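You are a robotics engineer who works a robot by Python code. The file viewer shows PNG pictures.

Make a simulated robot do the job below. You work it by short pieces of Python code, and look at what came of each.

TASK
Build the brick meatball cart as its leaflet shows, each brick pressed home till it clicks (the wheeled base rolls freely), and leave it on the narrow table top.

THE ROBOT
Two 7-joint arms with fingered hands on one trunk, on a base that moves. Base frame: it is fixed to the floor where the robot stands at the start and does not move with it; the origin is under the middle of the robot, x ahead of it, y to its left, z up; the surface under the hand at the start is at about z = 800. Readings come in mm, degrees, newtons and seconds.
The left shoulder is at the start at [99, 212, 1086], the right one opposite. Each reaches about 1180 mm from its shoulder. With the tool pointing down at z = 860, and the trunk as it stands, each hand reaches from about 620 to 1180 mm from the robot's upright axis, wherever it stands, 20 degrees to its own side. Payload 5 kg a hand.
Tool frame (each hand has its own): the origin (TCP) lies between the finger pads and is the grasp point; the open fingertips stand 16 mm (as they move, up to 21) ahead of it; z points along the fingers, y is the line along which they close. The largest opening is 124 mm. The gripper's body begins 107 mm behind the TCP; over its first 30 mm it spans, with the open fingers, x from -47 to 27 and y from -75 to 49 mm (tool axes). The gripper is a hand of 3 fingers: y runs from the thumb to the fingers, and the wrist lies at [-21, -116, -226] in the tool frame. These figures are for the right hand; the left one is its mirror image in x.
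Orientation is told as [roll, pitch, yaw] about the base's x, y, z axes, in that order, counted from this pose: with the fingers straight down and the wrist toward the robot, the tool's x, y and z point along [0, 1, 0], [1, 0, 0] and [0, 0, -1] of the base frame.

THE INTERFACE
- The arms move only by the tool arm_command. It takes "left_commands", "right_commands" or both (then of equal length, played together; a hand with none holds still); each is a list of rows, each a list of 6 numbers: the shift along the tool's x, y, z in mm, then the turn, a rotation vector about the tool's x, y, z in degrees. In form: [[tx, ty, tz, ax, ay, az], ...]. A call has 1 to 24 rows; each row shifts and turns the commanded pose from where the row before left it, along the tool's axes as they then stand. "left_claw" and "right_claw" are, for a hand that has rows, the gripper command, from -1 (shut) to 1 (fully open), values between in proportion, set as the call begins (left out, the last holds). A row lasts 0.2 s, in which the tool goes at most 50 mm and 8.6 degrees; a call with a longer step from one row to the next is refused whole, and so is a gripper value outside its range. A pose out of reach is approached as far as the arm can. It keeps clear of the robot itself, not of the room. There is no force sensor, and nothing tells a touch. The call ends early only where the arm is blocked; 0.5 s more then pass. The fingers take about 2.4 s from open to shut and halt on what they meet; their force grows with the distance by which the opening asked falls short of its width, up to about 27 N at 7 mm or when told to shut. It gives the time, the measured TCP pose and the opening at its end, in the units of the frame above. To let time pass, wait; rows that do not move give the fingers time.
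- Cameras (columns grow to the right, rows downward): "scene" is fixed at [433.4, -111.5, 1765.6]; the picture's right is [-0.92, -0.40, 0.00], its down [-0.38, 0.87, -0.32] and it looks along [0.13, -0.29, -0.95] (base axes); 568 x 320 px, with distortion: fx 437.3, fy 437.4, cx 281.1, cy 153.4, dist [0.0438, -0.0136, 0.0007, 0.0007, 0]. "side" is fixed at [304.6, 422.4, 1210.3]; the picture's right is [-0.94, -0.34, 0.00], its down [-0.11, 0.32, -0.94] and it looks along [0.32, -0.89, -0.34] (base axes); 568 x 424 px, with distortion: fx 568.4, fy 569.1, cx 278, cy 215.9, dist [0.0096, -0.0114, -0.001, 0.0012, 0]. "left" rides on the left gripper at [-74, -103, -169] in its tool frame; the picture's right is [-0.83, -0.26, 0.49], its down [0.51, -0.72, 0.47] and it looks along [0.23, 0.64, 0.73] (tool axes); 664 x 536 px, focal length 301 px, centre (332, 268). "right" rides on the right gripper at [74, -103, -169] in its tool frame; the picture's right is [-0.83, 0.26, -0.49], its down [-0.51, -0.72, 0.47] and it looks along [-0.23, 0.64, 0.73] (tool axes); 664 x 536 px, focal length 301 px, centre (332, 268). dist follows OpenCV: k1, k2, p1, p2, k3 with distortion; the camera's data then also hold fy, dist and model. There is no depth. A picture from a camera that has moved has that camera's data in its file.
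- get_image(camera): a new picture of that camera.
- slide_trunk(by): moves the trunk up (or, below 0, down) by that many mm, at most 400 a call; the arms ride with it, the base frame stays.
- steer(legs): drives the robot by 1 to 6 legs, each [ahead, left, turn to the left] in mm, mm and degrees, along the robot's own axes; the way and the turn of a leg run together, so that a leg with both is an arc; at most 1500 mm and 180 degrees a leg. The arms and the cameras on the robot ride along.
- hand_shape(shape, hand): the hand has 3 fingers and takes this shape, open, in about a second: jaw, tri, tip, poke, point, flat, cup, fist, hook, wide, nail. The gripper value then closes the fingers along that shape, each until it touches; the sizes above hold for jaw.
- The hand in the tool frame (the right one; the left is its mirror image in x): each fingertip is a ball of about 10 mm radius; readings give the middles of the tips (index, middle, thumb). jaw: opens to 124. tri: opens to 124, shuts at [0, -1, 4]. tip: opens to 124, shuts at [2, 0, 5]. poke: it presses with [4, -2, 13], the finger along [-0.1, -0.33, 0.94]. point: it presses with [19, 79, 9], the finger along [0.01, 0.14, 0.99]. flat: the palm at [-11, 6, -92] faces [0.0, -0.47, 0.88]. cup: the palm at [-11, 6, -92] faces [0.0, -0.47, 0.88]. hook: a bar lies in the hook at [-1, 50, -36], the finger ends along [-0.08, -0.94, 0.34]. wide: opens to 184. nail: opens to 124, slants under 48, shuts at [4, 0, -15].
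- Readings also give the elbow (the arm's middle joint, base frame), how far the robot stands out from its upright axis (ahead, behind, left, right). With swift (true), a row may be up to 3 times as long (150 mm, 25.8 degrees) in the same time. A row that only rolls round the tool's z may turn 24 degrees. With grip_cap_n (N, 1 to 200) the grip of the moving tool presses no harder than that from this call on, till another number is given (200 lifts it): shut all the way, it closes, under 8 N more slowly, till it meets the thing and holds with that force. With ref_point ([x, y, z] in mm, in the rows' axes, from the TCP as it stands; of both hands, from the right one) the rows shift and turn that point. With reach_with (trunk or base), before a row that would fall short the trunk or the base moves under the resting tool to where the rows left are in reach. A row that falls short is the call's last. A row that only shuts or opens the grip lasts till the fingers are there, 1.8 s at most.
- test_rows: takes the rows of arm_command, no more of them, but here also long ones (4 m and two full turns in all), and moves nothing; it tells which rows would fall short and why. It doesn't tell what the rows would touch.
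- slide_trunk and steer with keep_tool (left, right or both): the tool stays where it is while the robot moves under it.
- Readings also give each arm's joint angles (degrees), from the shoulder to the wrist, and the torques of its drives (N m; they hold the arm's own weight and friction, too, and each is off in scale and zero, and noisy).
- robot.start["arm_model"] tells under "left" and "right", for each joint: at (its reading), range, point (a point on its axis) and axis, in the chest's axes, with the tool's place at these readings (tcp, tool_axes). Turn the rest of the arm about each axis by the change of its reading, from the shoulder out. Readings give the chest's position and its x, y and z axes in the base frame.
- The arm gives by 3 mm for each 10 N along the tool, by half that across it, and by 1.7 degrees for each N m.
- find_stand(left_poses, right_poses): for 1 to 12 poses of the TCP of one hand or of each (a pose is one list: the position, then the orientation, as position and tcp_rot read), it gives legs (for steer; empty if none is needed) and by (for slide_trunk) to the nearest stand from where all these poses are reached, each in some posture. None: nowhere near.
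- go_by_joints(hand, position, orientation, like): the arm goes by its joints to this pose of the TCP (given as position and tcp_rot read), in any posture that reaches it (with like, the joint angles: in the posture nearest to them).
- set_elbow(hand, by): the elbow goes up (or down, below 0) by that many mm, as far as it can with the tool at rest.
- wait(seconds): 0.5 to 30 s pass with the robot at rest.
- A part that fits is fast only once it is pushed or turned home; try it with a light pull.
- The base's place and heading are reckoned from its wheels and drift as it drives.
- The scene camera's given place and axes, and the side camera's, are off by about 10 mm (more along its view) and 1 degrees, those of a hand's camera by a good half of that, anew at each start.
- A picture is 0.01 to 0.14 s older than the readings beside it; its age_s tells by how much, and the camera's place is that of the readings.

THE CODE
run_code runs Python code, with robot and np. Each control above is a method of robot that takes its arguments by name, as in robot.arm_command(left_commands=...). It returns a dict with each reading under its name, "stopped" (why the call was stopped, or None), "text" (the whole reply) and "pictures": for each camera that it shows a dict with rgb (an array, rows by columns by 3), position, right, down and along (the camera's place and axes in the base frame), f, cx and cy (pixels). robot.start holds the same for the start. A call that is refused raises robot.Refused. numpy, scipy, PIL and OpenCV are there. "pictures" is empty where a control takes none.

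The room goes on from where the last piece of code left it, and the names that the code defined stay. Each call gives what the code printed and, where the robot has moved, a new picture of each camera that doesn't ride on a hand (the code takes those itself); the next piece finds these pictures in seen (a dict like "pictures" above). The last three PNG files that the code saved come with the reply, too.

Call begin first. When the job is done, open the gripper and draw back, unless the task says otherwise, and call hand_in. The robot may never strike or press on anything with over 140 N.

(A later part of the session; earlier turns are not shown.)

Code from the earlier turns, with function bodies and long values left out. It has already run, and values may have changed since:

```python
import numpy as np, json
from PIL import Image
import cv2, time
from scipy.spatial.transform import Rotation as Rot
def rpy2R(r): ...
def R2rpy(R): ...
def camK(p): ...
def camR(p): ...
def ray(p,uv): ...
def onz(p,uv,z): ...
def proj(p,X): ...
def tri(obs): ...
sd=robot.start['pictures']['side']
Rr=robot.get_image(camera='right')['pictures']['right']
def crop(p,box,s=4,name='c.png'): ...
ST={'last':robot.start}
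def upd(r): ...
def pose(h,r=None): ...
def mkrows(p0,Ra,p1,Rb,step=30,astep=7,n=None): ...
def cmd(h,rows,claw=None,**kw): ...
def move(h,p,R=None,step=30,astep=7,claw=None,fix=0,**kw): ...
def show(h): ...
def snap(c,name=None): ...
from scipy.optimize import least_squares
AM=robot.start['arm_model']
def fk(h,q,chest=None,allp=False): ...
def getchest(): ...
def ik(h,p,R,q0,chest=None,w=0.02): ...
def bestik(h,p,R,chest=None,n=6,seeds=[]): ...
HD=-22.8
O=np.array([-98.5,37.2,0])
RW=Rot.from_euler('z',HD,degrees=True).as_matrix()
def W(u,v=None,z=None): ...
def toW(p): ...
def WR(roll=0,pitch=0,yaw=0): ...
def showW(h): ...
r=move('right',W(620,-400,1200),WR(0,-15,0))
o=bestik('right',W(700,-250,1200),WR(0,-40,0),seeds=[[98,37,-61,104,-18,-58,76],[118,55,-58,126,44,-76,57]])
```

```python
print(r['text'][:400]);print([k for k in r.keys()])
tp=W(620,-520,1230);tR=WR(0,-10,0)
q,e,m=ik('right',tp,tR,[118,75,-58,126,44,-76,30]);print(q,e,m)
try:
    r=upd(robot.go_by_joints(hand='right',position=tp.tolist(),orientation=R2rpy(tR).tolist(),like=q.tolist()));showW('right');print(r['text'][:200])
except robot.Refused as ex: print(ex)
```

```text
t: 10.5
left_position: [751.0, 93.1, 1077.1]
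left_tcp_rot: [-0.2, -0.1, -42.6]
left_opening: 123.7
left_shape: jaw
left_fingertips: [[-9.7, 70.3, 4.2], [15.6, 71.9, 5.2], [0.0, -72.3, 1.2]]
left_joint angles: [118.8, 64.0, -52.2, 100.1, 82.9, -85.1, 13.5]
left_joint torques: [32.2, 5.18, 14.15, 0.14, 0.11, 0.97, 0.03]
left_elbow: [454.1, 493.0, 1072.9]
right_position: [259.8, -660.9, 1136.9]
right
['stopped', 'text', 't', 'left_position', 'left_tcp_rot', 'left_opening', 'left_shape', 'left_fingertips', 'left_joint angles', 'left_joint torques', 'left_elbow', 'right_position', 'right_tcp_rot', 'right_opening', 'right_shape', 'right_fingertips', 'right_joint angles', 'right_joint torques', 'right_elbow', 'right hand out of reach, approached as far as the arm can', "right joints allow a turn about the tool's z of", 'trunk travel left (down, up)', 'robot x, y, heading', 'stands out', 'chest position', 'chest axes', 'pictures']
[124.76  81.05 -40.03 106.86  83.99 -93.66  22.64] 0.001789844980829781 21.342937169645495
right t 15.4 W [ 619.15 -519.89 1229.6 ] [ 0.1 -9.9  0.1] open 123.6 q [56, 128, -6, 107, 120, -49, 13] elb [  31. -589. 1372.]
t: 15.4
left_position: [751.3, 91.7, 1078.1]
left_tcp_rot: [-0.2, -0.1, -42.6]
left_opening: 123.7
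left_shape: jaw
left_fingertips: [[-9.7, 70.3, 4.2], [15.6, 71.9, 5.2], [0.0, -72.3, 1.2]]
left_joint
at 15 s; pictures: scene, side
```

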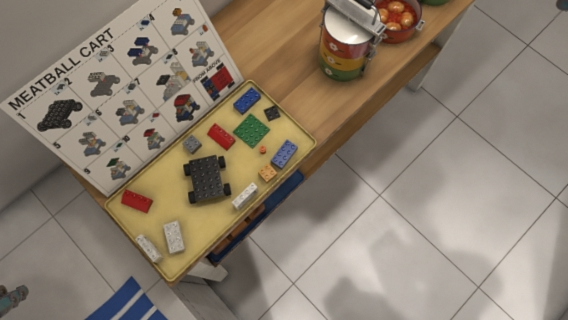

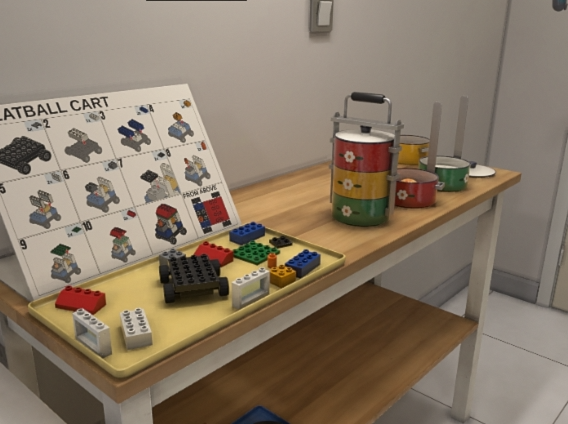

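```python
KN=set(robot.start.keys())|{'pictures'}
def upd(r):
    ST['last']=r
    if r.get('stopped'): print('STOPPED:',r['stopped'])
    for k in r:
        if k not in KN and 'joints allow' not in k: print('NOTE',k,':',r[k])
    return r
def short(r): return bool(r.get('stopped')) or any('out of reach' in k for k in r)
def cmd(h,rows,claw=None,**kw):
    r=None
    for i in range(0,len(rows),24):
        a={h+'_commands':rows[i:i+24]}
        if claw is not None:a[h+'_claw']=float(claw)
        r=upd(robot.arm_command(**a,**kw))
        if short(r):break
    return r
def snap(c,name=None):
    r=robot.get_image(camera=c);p=r['pictures'][c]
    if c in('left','right'): p['tp'],p['tR']=pose(c);p['hand']=c;p['q']=ST['last'][c+'_joint angles'];p['tips']=ST['last'][c+'_fingertips']
    if name:Image.fromarray(p['rgb']).save(name)
    return p
r=move('right',W(780,-150,1200),WR(0,-30,10),claw=-0.9);showW('right')
r=move('right',W(900,-100,1060),WR(0,-45,10));showW('right')
P1=snap('right','a.png')
```

```text
right t 18.8 W [ 781.56 -150.93 1200.5 ] [  0.1 -29.8   9.8] open 4.4 q [12, 136, 41, 117, 62, -39, 81] elb [ 270. -525. 1409.]
right t 20.7 W [ 901.11 -100.13 1061.7 ] [ -0.5 -45.   10.2] open 4.4 q [-19, 139, 52, 112, 12, -49, 110] elb [ 423. -501. 1283.]
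at 21 s; pictures: scene, side, a.png
```

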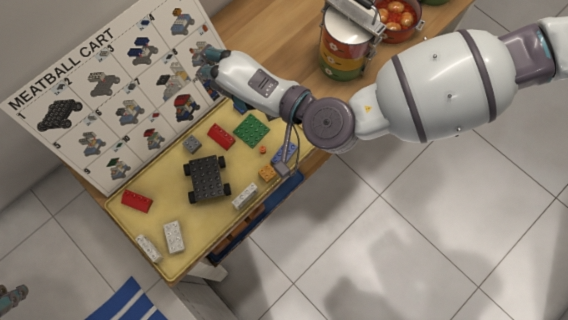

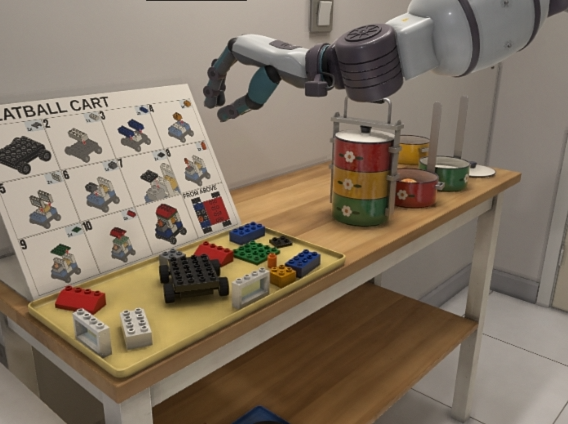

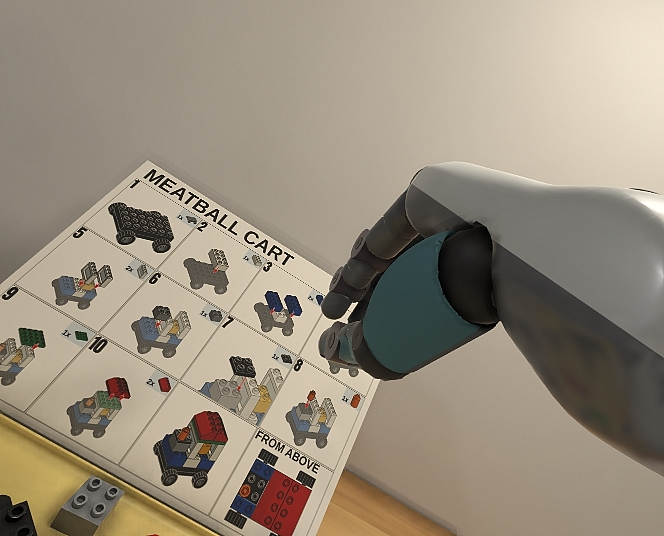

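```python
r=move('right',W(920,30,1010),WR(0,-45,10));showW('right')
P2=snap('right','a.png')
crop(P1,(0,140,400,536),3,'b.png');crop(P2,(0,100,500,536),3,'c.png')
```

```text
right t 22.5 W [ 920.31   30.96 1011.5 ] [  0.5 -45.1   9.8] open 4.4 q [-52, 147, 88, 105, 10, -62, 88] elb [ 518. -446. 1098.]
at 23 s; pictures: scene, side, a.png, b.png, c.png
```

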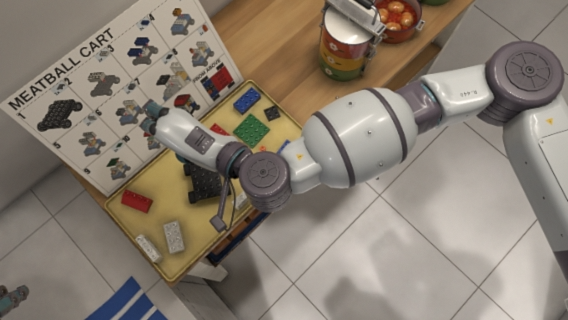

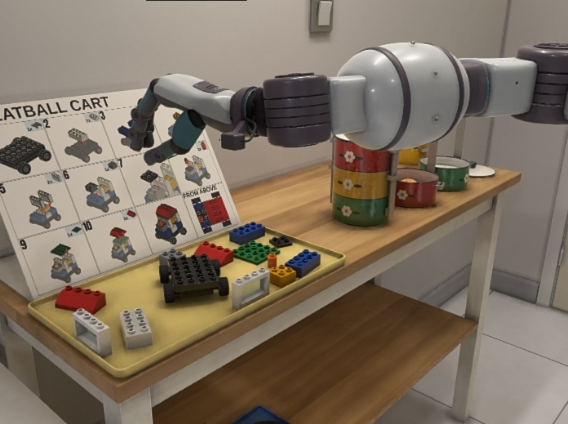

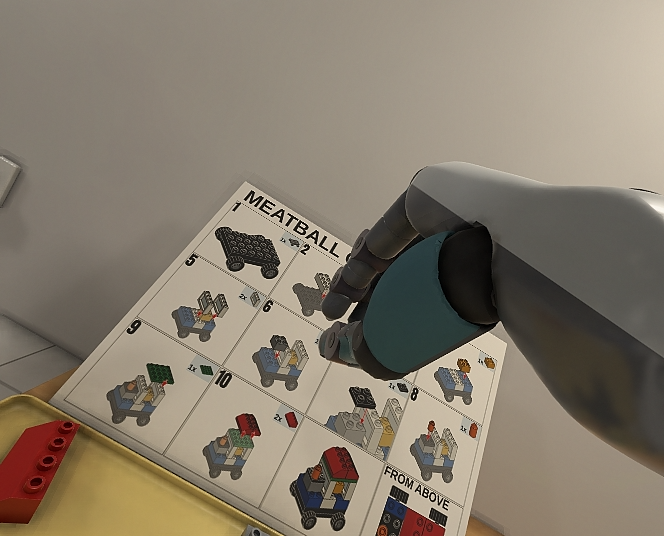

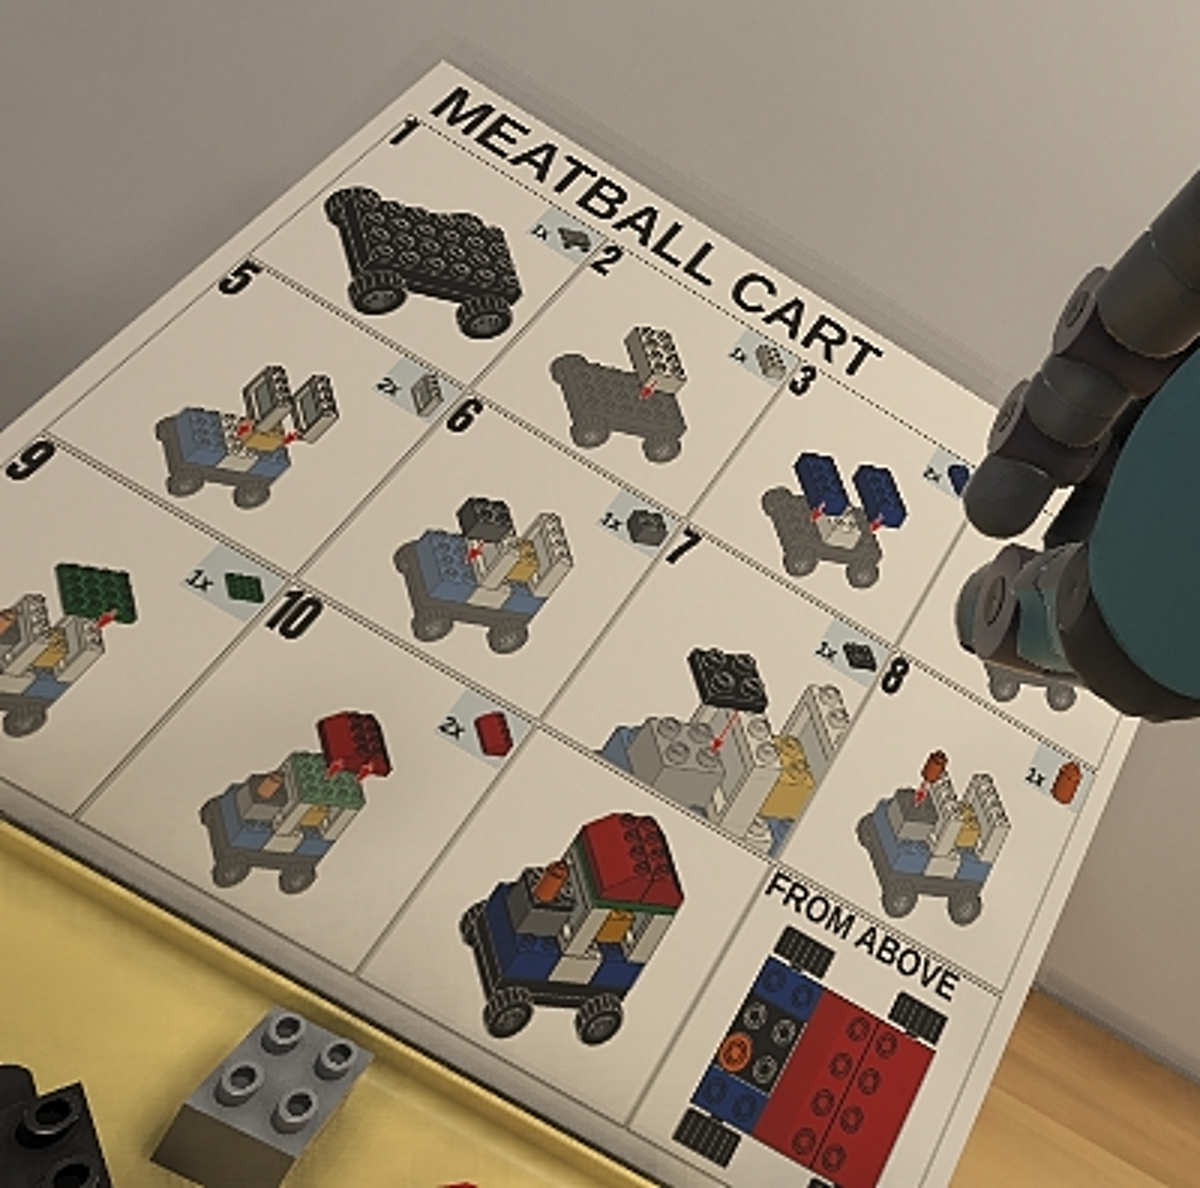

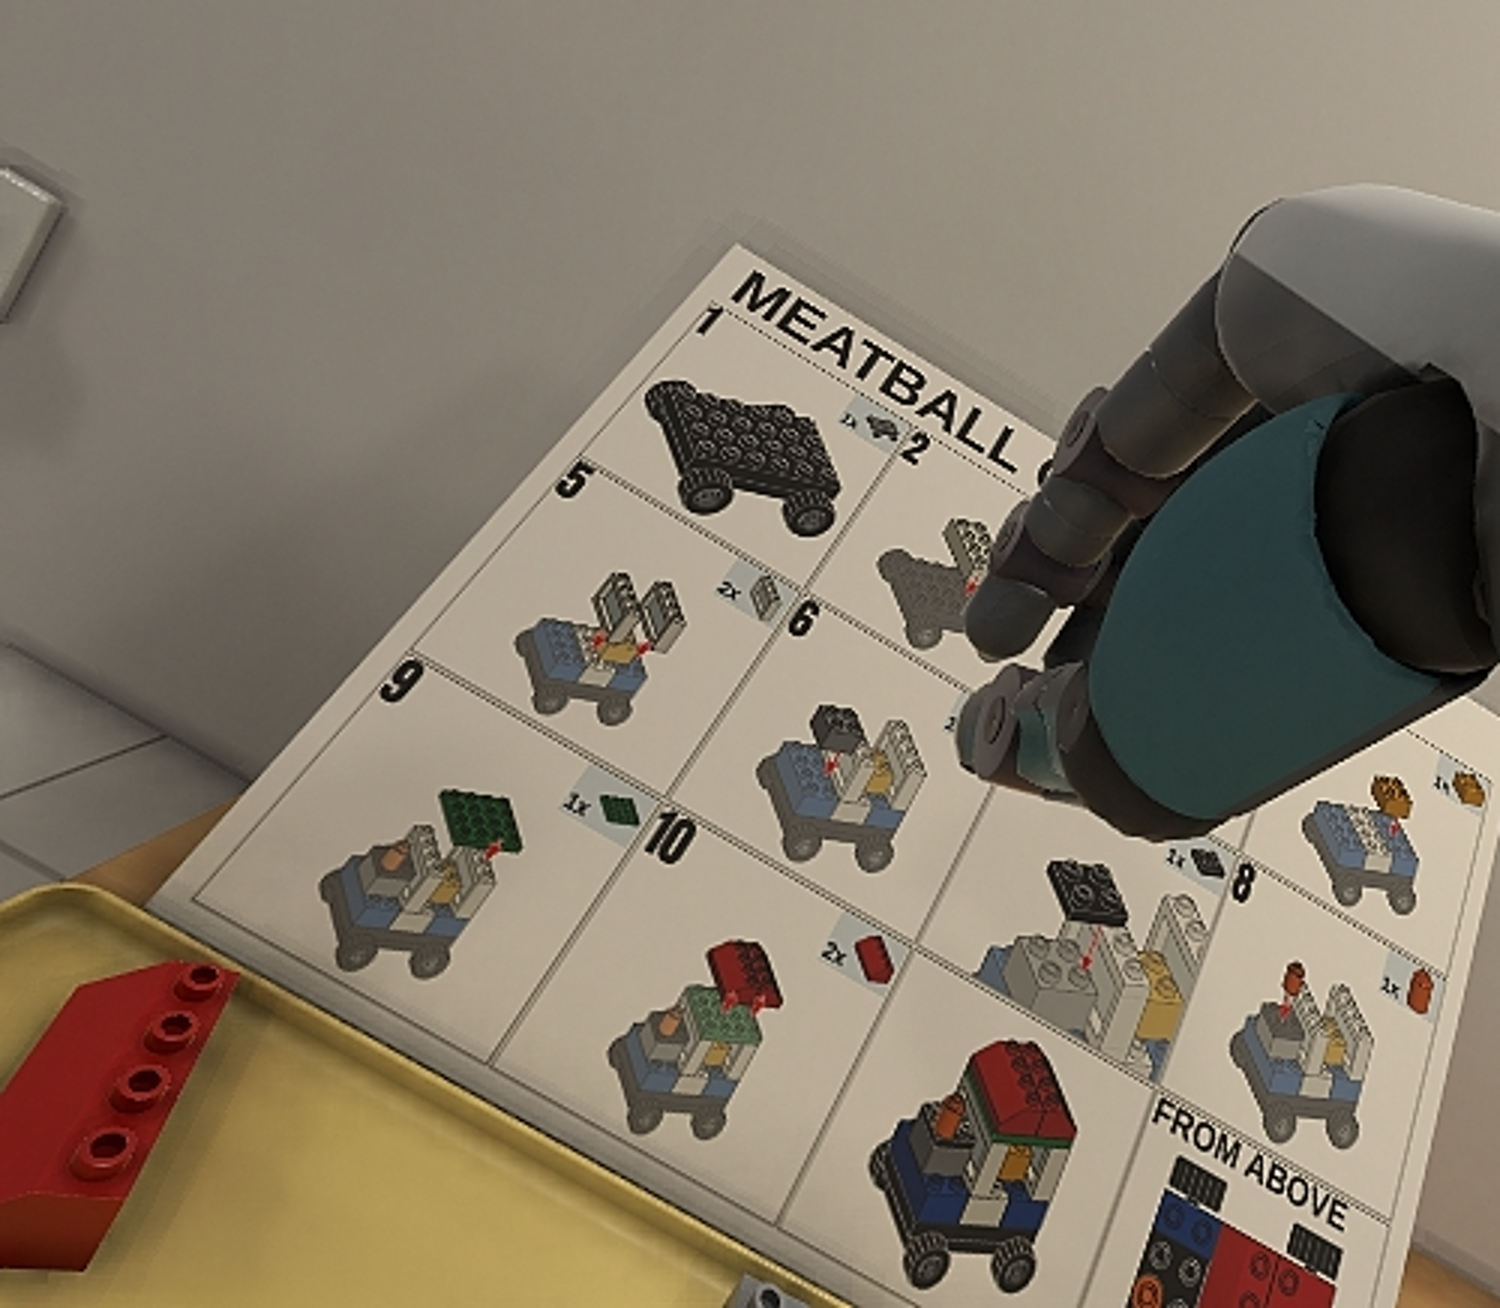

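```python
def c1(x,y): return np.array([x/3,140+y/3])-0.33
def c2(x,y): return np.array([x/3,100+y/3])-0.33
pairs=[((443,62),(737,244)),((474,391),(807,592)),((293,578),(664,803)),((540,720),(919,945)),((780,860),(1157,1088)),((357,972),(779,1222)),((77,812),(492,1063)),((893,650),(1235,852)),((1002,990),(1391,1218))]
X=[]
for a,b in pairs:
    x,e=tri([(P1,c1(*a)),(P2,c2(*b))]);X.append(toW(x));print(X[-1],np.round(e,1))
X=np.array(X);cL=X.mean(0);nL=np.linalg.svd(X-cL)[2][2];nL*=-np.sign(nL[0]);print(cL,nL,(X-cL)@nL)
eL1=np.cross([0,0,1],nL);eL1/=np.linalg.norm(eL1);eL2=np.cross(nL,eL1);print(eL1,eL2)
print(np.c_[(X-cL)@eL1,(X-cL)@eL2])
def rect(p,s0,s1,t0,t1,k=4):
    S,T=np.meshgrid(np.arange(s0,s1,1/k),np.arange(t1,t0,-1/k))
    Xw=W(cL+S.reshape(-1,1)*eL1+T.reshape(-1,1)*eL2)
    c=(Xw-p['position'])@camR(p);uv=c[:,:2]/c[:,2:]*p['f']+[p['cx'],p['cy']]
    return cv2.remap(p['rgb'],uv[:,0].reshape(S.shape).astype('f4'),uv[:,1].reshape(S.shape).astype('f4'),cv2.INTER_CUBIC)
Image.fromarray(rect(P1,-230,230,-130,210,3.4)).save('a.png')
```

```text
[1128.34  206.29 1070.31] [0.1 0.1]
[1071.6    95.81  967.34] [0.5 0.5]
[1023.1    96.54  891.09] [1.4 1.4]
[1021.1    -5.34  893.63] [0.9 1. ]
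[1026.81 -108.61  889.42] [1.3 1.4]
[979.45  -4.87 816.75] [0.8 0.8]
[978.93  96.04 817.82] [1.7 1.7]
[1070.15 -106.62  966.46] [0.2 0.2]
[1022.25 -206.45  893.09] [0.6 0.7]
[1035.75    6.98  911.77] [-0.86 -0.    0.51] [ 1.4  -2.48 -0.04  3.29 -3.46 -0.48  0.22 -1.08  2.63]
[ 0. -1.  0.] [0.51 0.   0.86]
[[-198.99  183.95]
 [ -88.7    66.26]
 [ -89.61  -24.07]
 [  12.26  -23.11]
 [ 115.56  -23.98]
 [  11.65 -110.46]
 [ -89.27 -109.63]
 [ 113.72   64.39]
 [ 213.37  -23.34]]
at 23 s; pictures: a.png
```

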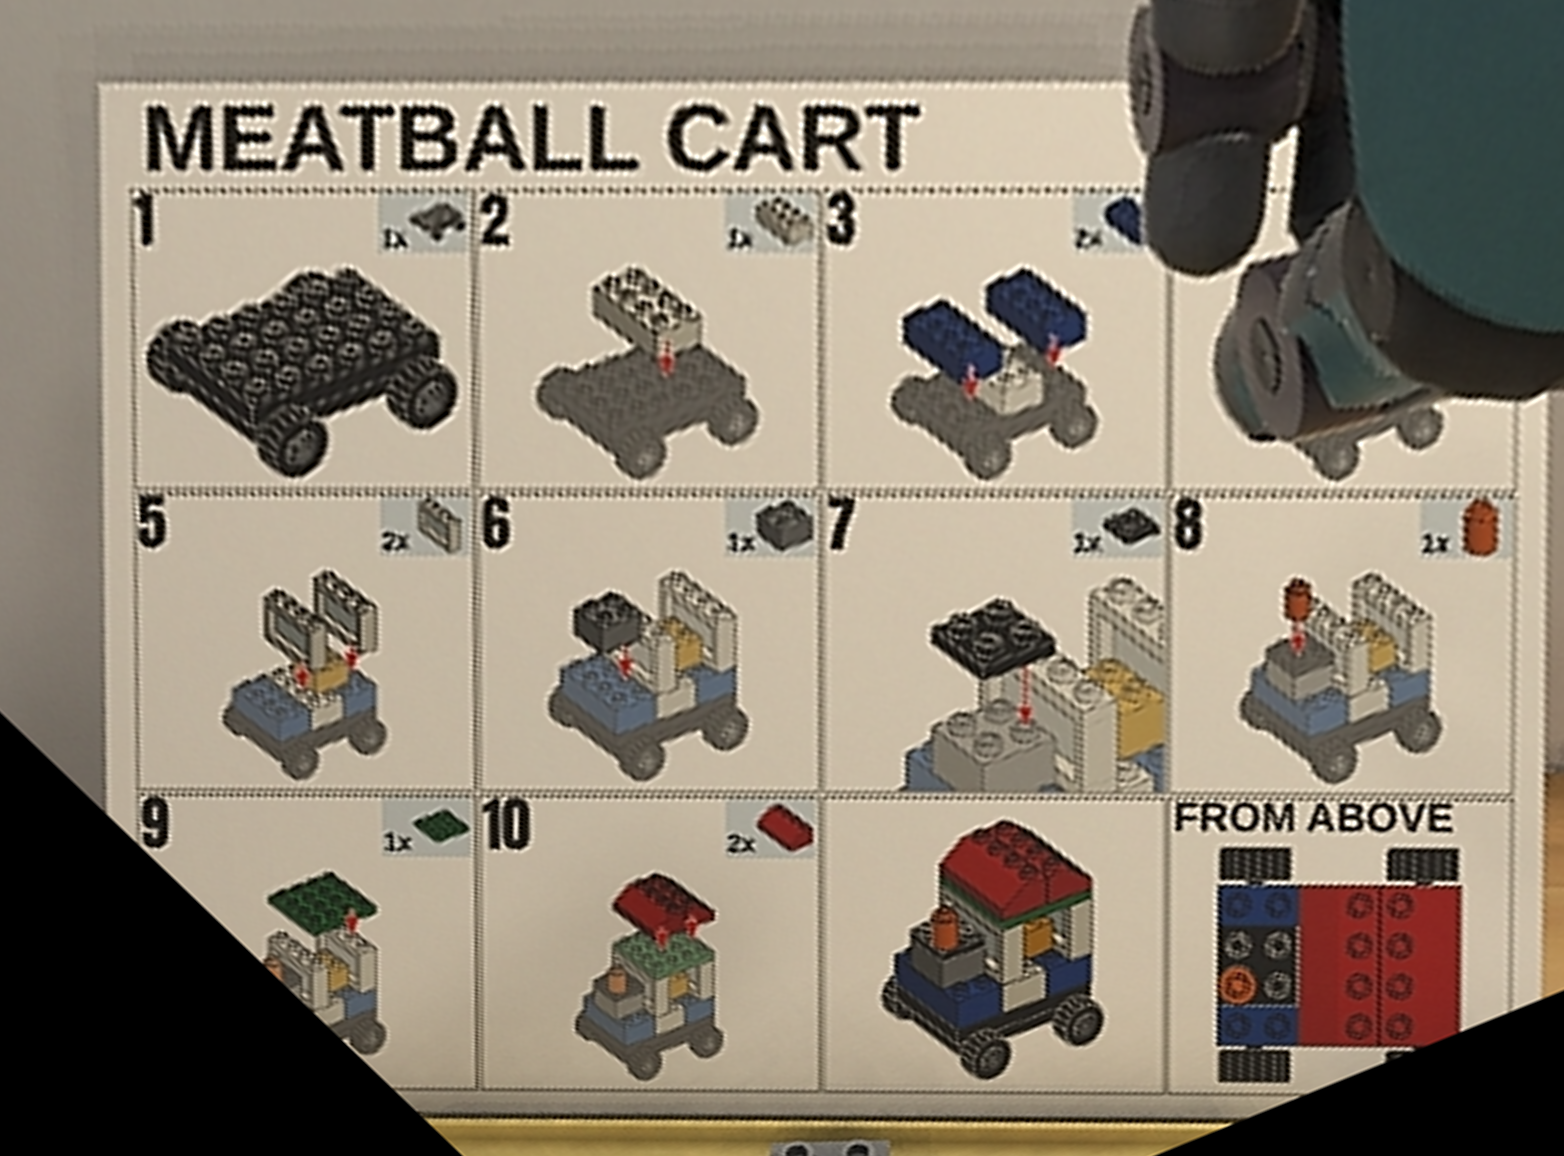

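```python
TIF=np.array([835,-416.])
def clear(h,q=None):
    q=ST['last'][h+'_joint angles'] if q is None else q
    p,R,P=fk(h,q,allp=True);P=toW(P)
    out=[]
    # elbow->wrist, wrist->hand
    for a,b,rad in((P[3],P[5],80),(P[5],toW(p+R@[0,0,-100]),60)):
        pts=a+(b-a)*np.linspace(0,1,15)[:,None]
        dxy=np.maximum(np.linalg.norm(pts[:,:2]-TIF,axis=1)-80,0);dz=np.maximum(pts[:,2]-1070,0)
        out.append((np.hypot(dxy,dz)-rad).min())
        out.append((pts[:,2]-rad-850)[pts[:,0]>640].min() if (pts[:,0]>640).any() else 999)
    return np.round(out)
print(clear('right'))
def leafpose(s,t,d): return W(cL+s*eL1+t*eL2+d*nL)
LP=[P1,P2]
r=move('right',leafpose(-70,150,60),WR(0,-50,0));showW('right');print(clear('right'));LP.append(snap('right','a.png'))
r=move('right',leafpose(30,170,55),WR(0,-50,-5));showW('right');print(clear('right'));LP.append(snap('right','b.png'))
```

```text
[126. 158. 269. 172.]
NOTE right hand out of reach, approached as far as the arm can : row 1 (row 1: joint 2 at its end (1 is at the shoulder); short by 25.0 mm and 2.0 degrees)
right t 23.0 W [ 921.33   29.32 1010.9 ] [  0.6 -45.3   9.8] open 4.4 q [-53, 146, 89, 105, 9, -62, 87] elb [ 518. -443. 1092.]
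[124. 157. 268. 171.]
NOTE right hand out of reach, approached as far as the arm can : row 1 (row 1: joint 2 at its end (1 is at the shoulder); short by 27.0 mm and 2.0 degrees)
right t 23.5 W [ 923.79   28.62 1012.3 ] [  0.  -45.6   9.7] open 4.4 q [-53, 147, 89, 105, 9, -62, 87] elb [ 517. -443. 1090.]
[123. 157. 268. 172.]
at 24 s; pictures: scene, side, a.png, b.png
```

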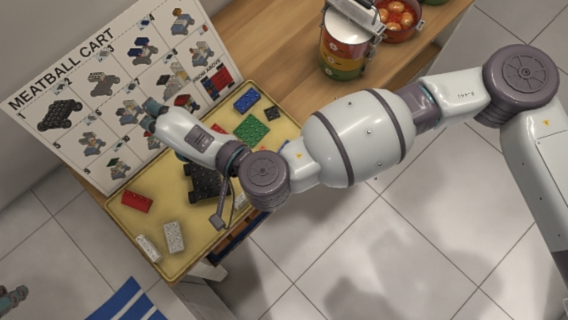

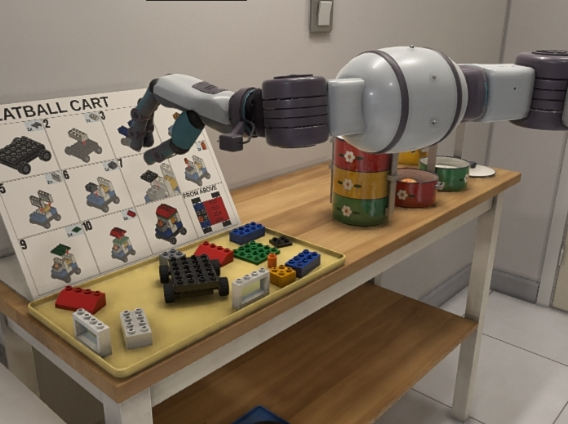

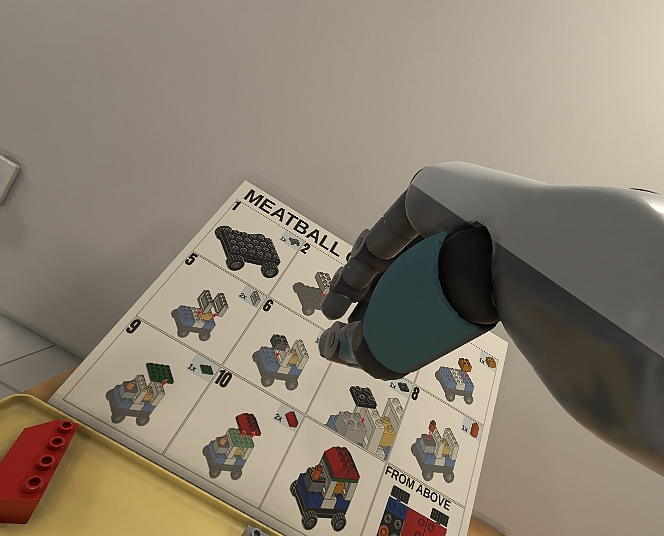

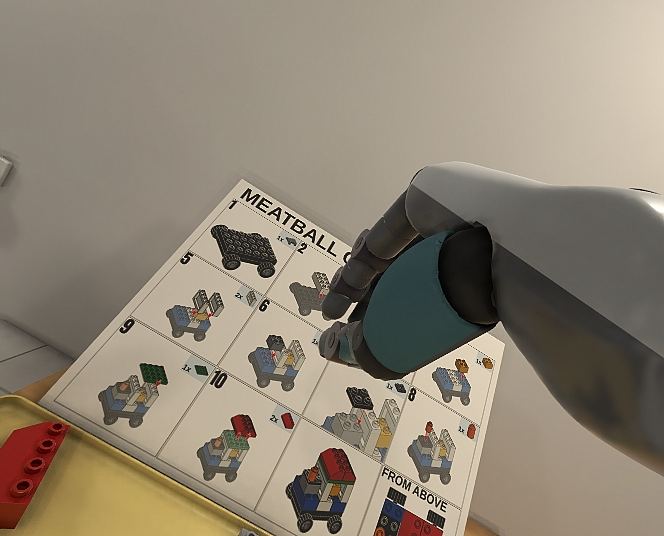

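```python
r=move('right',W(860,-30,1090),WR(0,-45,10));showW('right');print(clear('right'))
tp=W(850,0,1130);tR=WR(0,-40,10)
o=bestik('right',tp,tR,seeds=[[98,37,-61,104,-18,-58,76],[120,40,-70,110,10,-50,70]],n=4)
for m,q in o: print(round(m),q.round(),toW(fk('right',q,allp=True)[2][3]).round())
```

```text
right t 25.0 W [ 861.1   -30.49 1089.3 ] [  0.3 -44.5   9.6] open 4.4 q [-43, 138, 87, 116, 19, -64, 85] elb [ 467. -507. 1162.]
[168. 999. 244. 251.]
30 [114.  32. -57. 114.  23. -79.  57.] [ 515. -437. 1019.]
30 [118.  34. -62. 114.  24. -77.  61.] [ 511. -450. 1048.]
at 25 s; pictures: scene, side
```

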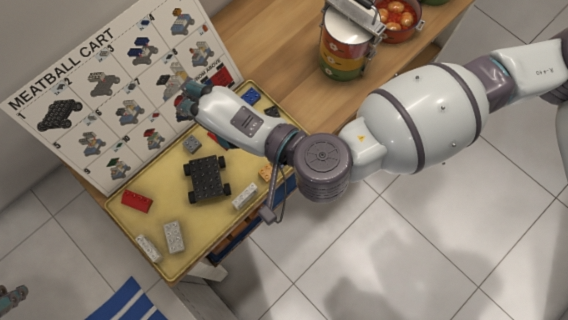

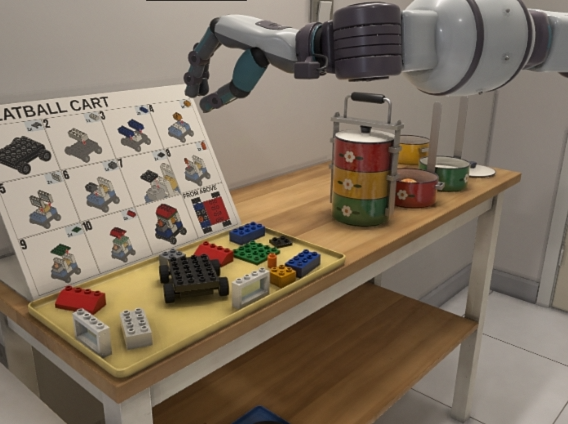

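```python
r=move('right',W(780,-200,1230),WR(0,-35,10));showW('right');print(clear('right'))
tp=W(820,-150,1230);tR=WR(0,-35,10)
q,e,m=ik('right',tp,tR,[130,50,-70,110,30,-70,70]);print(q,e,m,toW(fk('right',q,allp=True)[2][3]))
try:
    r=upd(robot.go_by_joints(hand='right',position=tp.tolist(),orientation=R2rpy(tR).tolist(),like=q.tolist()));showW('right')
except robot.Refused as ex: print(ex)
```

```text
right t 27.2 W [ 780.5  -198.23 1229.7 ] [  0.1 -35.3  10.2] open 4.4 q [-26, 119, 91, 118, 57, -60, 59] elb [ 327. -610. 1211.]
[274. 999. 228. 403.]
[124.45  47.15 -52.99 112.99  46.75 -76.69  48.2 ] 0.0008313800551949162 31.012569073867084 [ 445.06 -541.13 1099.79]
it found no way there; nothing moved
at 27 s; pictures: scene, side
```

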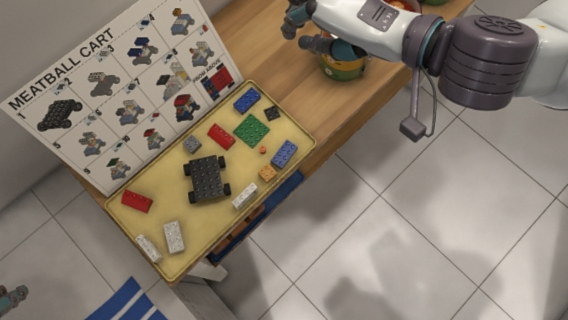

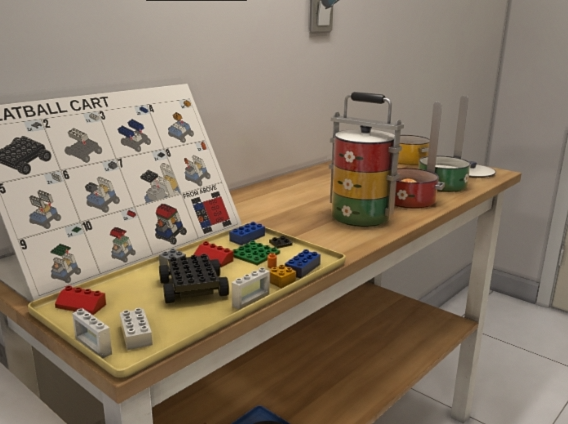

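```python
def ikfix(h,p,R,q0,j,val):
    rg=np.array(AM[h]['range'])
    def f(q):
        a,B=fk(h,q)
        return np.r_[a-p,np.degrees(Rot.from_matrix(B.T@R).as_rotvec())*3,(q[j]-val)]
    s=least_squares(f,np.clip(q0,rg[:,0]+1,rg[:,1]-1),bounds=(rg[:,0],rg[:,1]),max_nfev=80)
    return s.x,np.linalg.norm(s.fun)
r=move('right',W(660,-480,1240),WR(0,-35,10));showW('right');print(clear('right'))
tp,tR=pose('right');q=np.array(ST['last']['right_joint angles'])
for v in range(-40,150,20):
    q,e=ikfix('right',tp,tR,q,0,v);print(q.round(),round(e,1),toW(fk('right',q,allp=True)[2][3]).round())
```

```text
right t 29.9 W [ 660.09 -482.07 1240.1 ] [ -0.3 -35.2  10.3] open 4.4 q [-16, 88, 90, 116, 85, -56, 19] elb [ 116. -691. 1099.]
[359. 999. 240. 999.]
[-40.  88. 114. 116.  85. -55.  20.] 0.0 [ 112. -690. 1103.]
[-20.  88.  94. 116.  85. -55.  20.] 0.0 [ 115. -690. 1099.]
[ -0.  88.  75. 116.  85. -56.  19.] 0.0 [ 118. -690. 1096.]
[ 20.  88.  55. 116.  84. -57.  19.] 0.0 [ 121. -690. 1091.]
[ 40.  87.  36. 116.  84. -58.  19.] 0.0 [ 127. -690. 1084.]
[ 60.  84.  19. 116.  82. -62.  19.] 0.0 [ 144. -688. 1064.]
[ 80.  65.  13. 116.  72. -82.  14.] 0.0 [ 257. -649.  970.]
[  97.   32.   26.  116.   47. -115.   -6.] 2.6 [ 463. -474.  921.]
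[  98.   31.   25.  115.   47. -115.   -6.] 22.4 [ 465. -473.  923.]
[  98.   31.   25.  115.   47. -115.   -6.] 42.2 [ 466. -472.  925.]
at 30 s; pictures: scene, side
```

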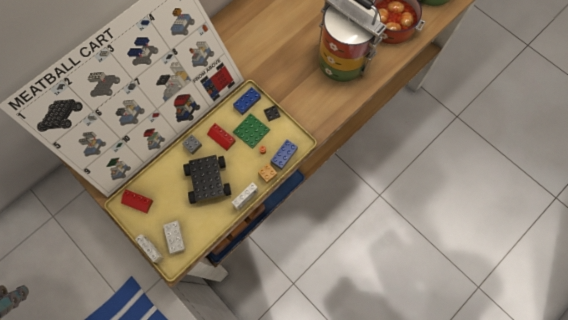

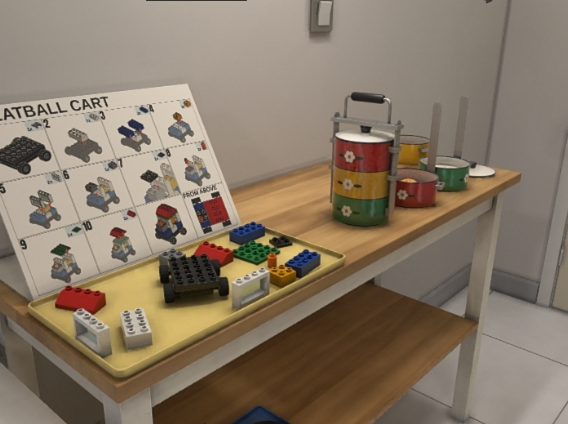

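```python
tp=W(780,-300,1240);tR=WR(0,-30,10)
q,e=ikfix('right',tp,tR,[124,60,-50,110,60,-70,40],0,124);print(q,e,toW(fk('right',q,allp=True)[2][3]))
try:
    r=upd(robot.go_by_joints(hand='right',position=tp.tolist(),orientation=R2rpy(tR).tolist(),like=q.tolist()));showW('right');print(clear('right'))
except robot.Refused as ex: print(ex)
```

```text
[124.    61.75 -47.52 111.41  63.57 -73.98  35.58] 1.717409429673502e-12 [ 348.59 -619.33 1099.37]
right t 39.8 W [ 779.76 -300.19 1238.1 ] [  0.3 -29.9   9.8] open 4.3 q [136, 65, -62, 111, 67, -68, 39] elb [ 325. -630. 1137.]
[267. 999. 205. 415.]
at 40 s; pictures: scene, side
```

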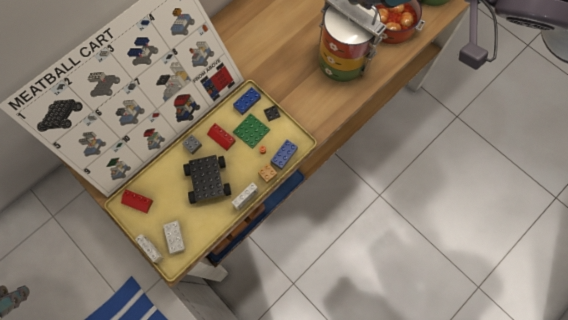

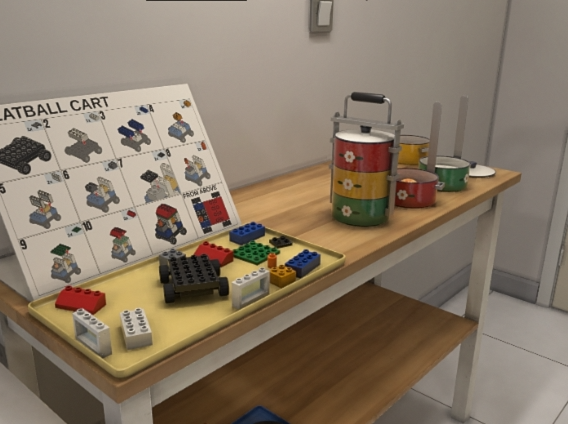

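```python
r=move('right',W(860,0,1180),WR(0,-45,5));showW('right');print(clear('right'))
r=move('right',leafpose(-30,170,65),WR(0,-50,0));showW('right');print(clear('right'));LP=LP[:2];LP.append(snap('right','a.png'))
```

```text
right t 43.0 W [ 859.69    3.3  1179.9 ] [ -0.1 -45.    5.3] open 4.3 q [129, 34, -72, 112, 22, -78, 71] elb [ 510. -447. 1124.]
[160. 999. 319. 341.]
right t 45.2 W [1066.33   33.   1091.7 ] [ -0.2 -49.9  -0.2] open 4.3 q [123, 20, -78, 78, 5, -60, 76] elb [ 557. -337. 1073.]
[111. 170. 300. 238.]
at 45 s; pictures: scene, side, a.png
```

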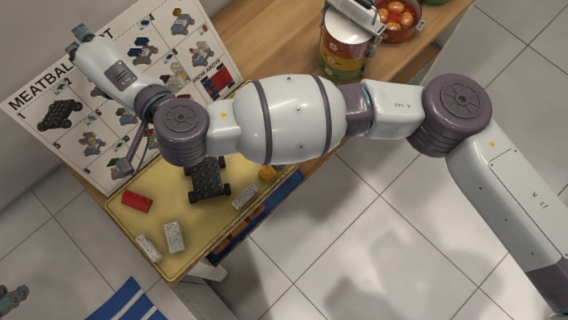

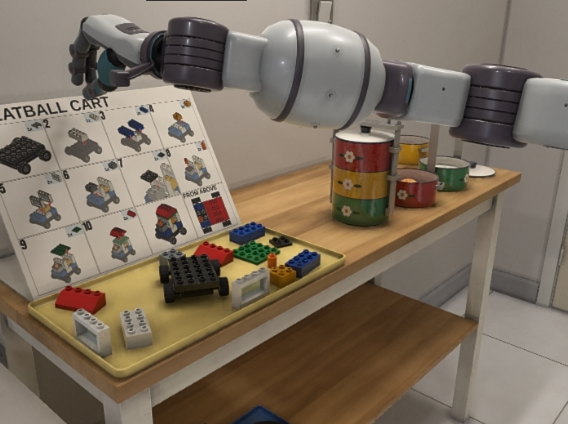

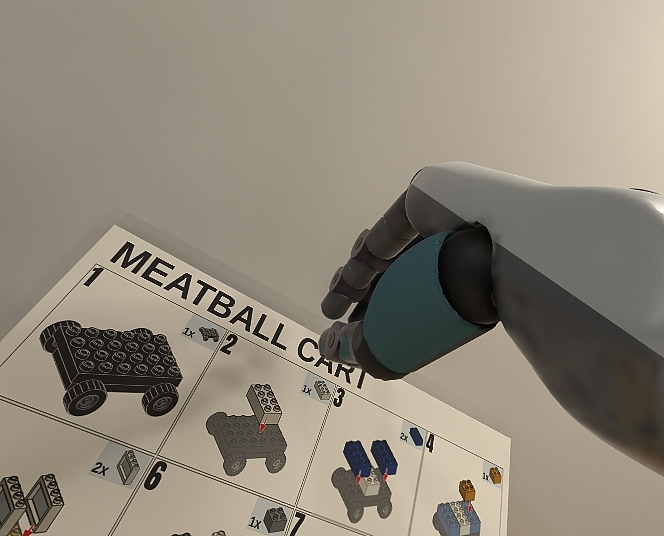

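```python
r=move('right',leafpose(-50,100,55),WR(0,-45,-5));showW('right');print(clear('right'));LP.append(snap('right'))
r=move('right',leafpose(40,100,55),WR(0,-42,-10));showW('right');print(clear('right'));LP.append(snap('right'))
r=move('right',leafpose(110,175,55),WR(0,-35,-20));showW('right');print(clear('right'));LP.append(snap('right','a.png'))
def cell(p,i,k=7):
    c=(i-1)%4;rw=(i-1)//4
    return rect(p,-190+101*c,-190+101*c+101,152-88*rw-88,152-88*rw,k)
Image.fromarray(np.vstack([np.hstack([cell(LP[2],1),cell(LP[2],2)]),np.hstack([cell(LP[5],3),cell(LP[5],4)])])).save('b.png')
Image.fromarray(np.vstack([np.hstack([cell(LP[3],5),cell(LP[3],6)]),np.hstack([cell(LP[4],7),cell(LP[4],8)])])).save('c.png')
```

```text
right t 46.4 W [1042.45   58.32 1027.2 ] [ -0.1 -45.5  -4.7] open 4.3 q [120, 17, -79, 80, 4, -68, 79] elb [ 562. -311. 1046.]
[126. 136. 337. 185.]
right t 47.6 W [1039.23  -34.91 1024.6 ] [  0.1 -42.  -10. ] open 4.3 q [120, 24, -77, 84, 8, -71, 76] elb [ 547. -369. 1046.]
[101. 146. 262. 189.]
right t 49.3 W [1077.68 -102.38 1090.4 ] [  0.1 -34.9 -20.3] open 4.3 q [126, 21, -75, 71, 19, -76, 69] elb [ 557. -348. 1100.]
[ 97. 201. 252. 262.]
at 49 s; pictures: scene, side, a.png, b.png, c.png
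```

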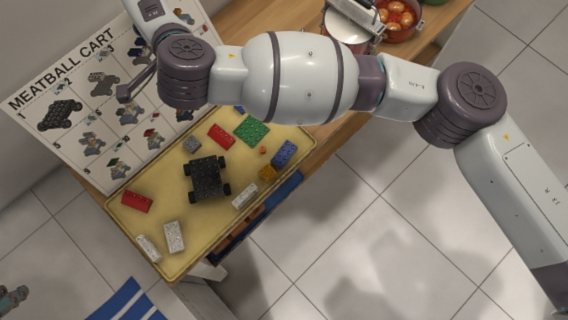

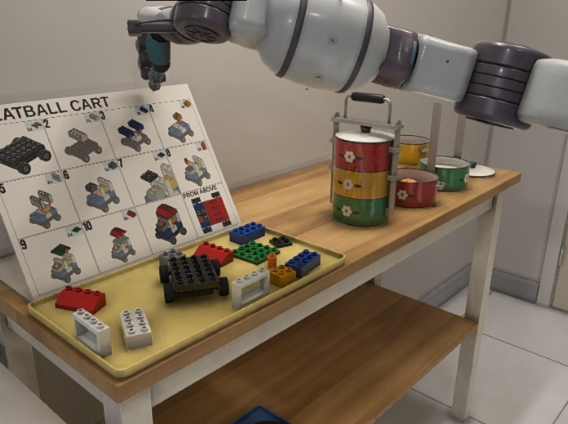

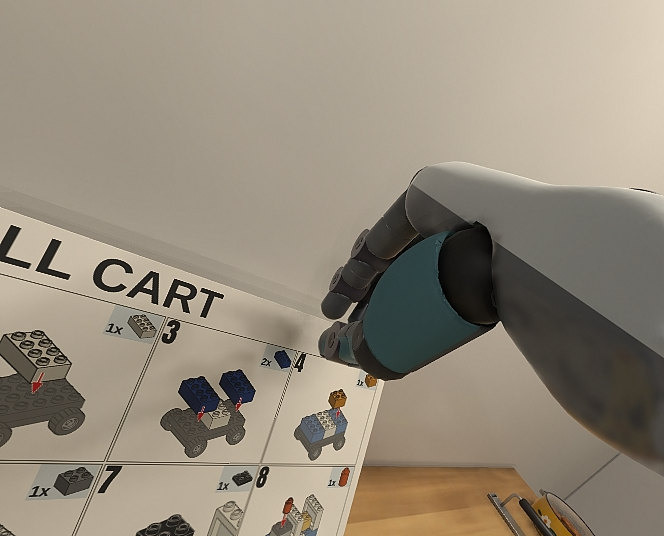

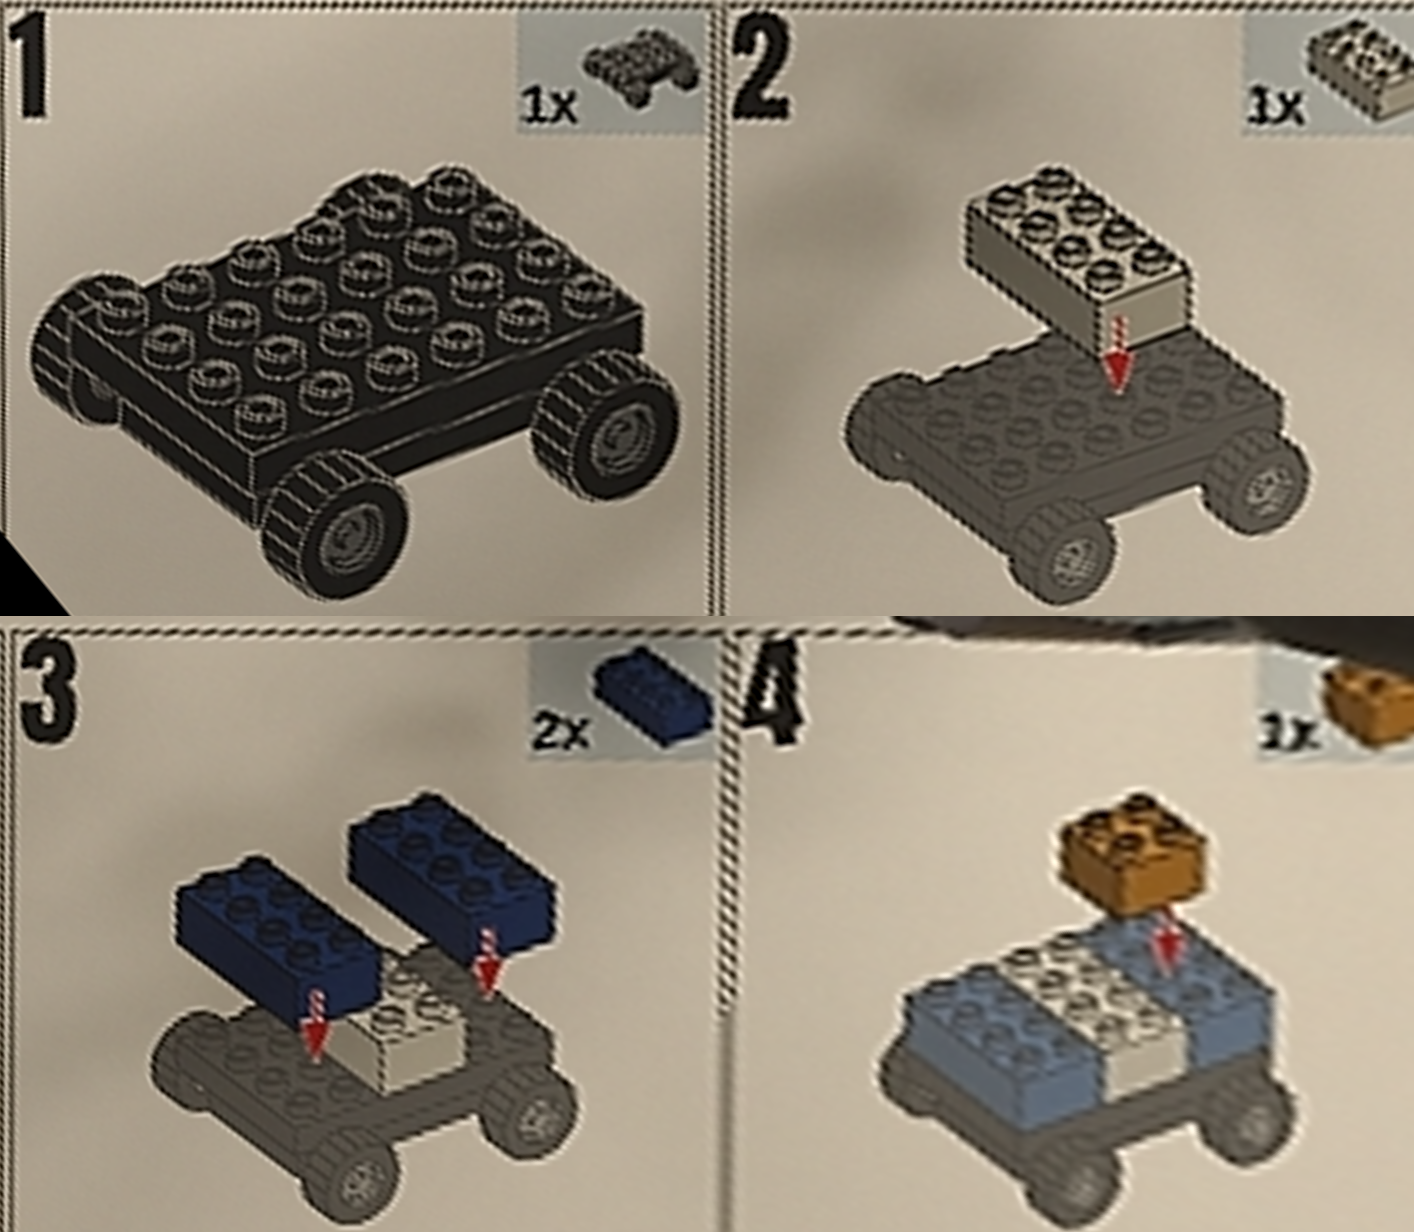

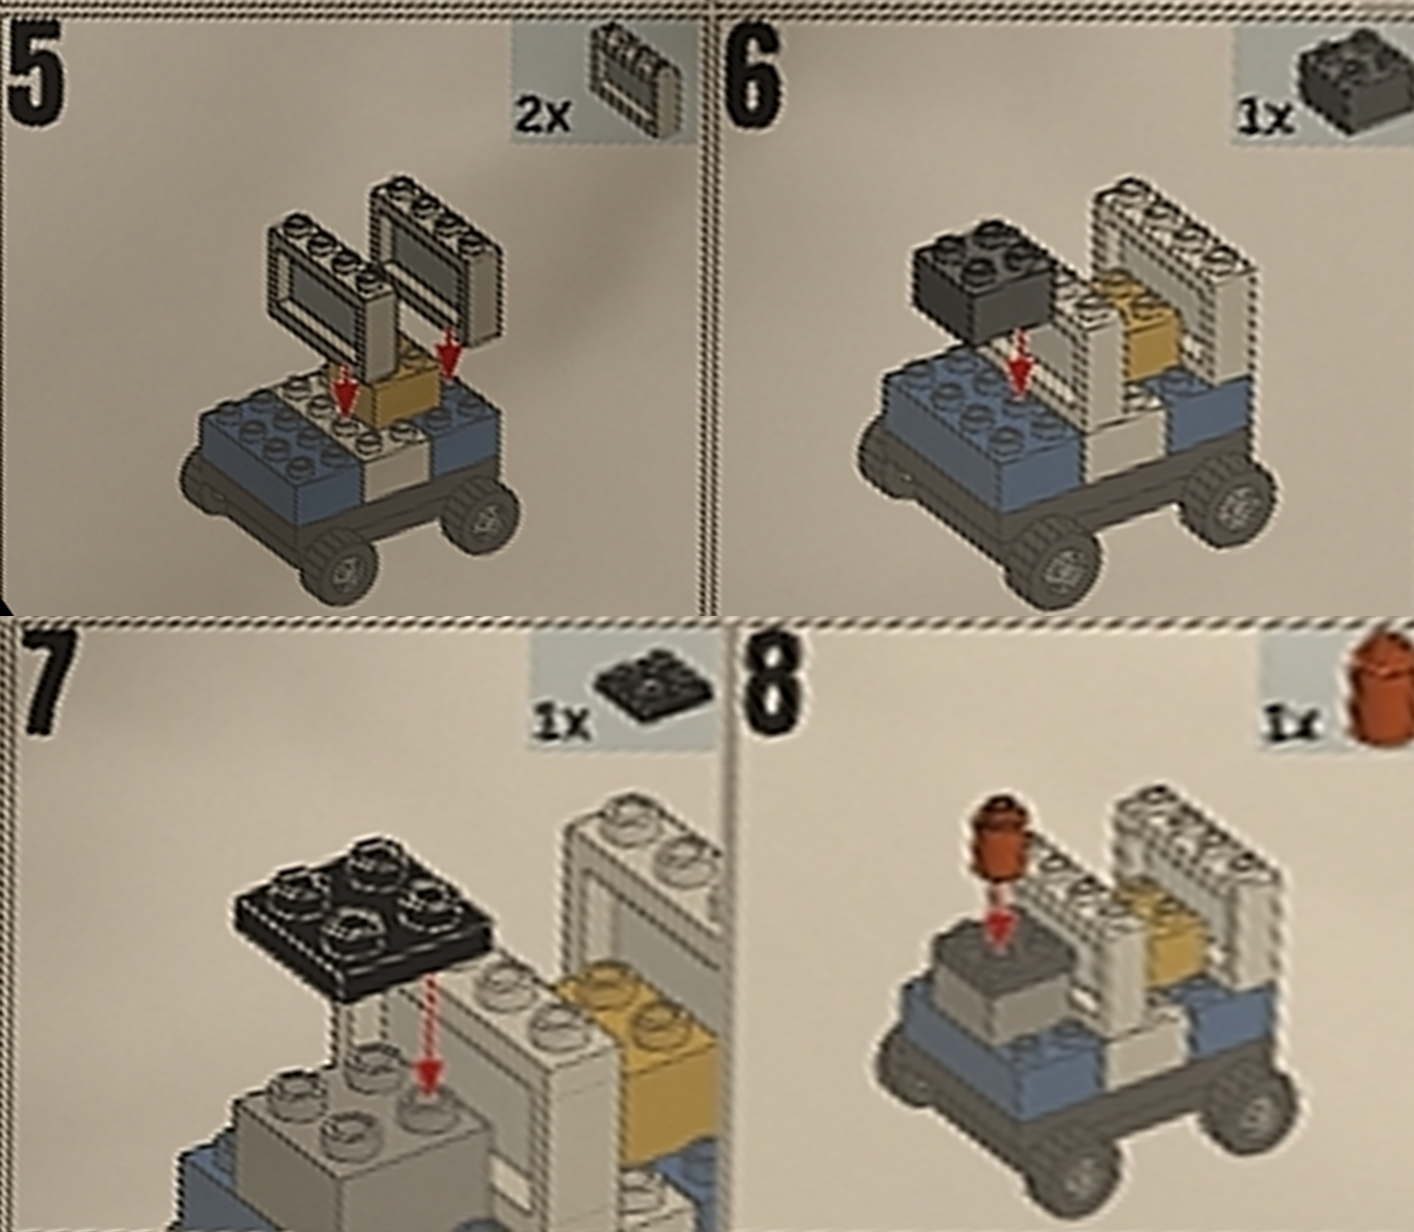

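```python
r=move('right',W(930,-20,1090),WR(0,-25,0));showW('right');print(clear('right'))
CV=[]
r=move('right',W(870,-20,960),WR(0,0,10));showW('right');print(clear('right'));CV.append(snap('right','a.png'))
r=move('right',W(880,0,900),WR(0,0,35));showW('right');print(clear('right'));CV.append(snap('right','b.png'))
crop(CV[-1],(100,200,460,536),4,'c.png')
```

```text
right t 51.0 W [ 928.24  -18.87 1092.6 ] [ -0.2 -24.9  -0.1] open 4.3 q [125, 28, -70, 95, 36, -81, 61] elb [ 532. -409. 1092.]
[121. 252. 277. 272.]
right t 52.4 W [870.78 -18.18 959.2 ] [ 0.2  0.1 10.1] open 4.3 q [120, 29, -70, 93, 57, -83, 49] elb [ 530. -414. 1054.]
[ 99. 190. 239. 149.]
right t 53.6 W [881.22  -3.27 898.8 ] [ 0.   0.2 35.1] open 4.3 q [115, 30, -69, 88, 67, -70, 20] elb [ 522. -416. 1019.]
[ 79. 133. 198.  88.]
at 54 s; pictures: scene, side, a.png, b.png, c.png
```

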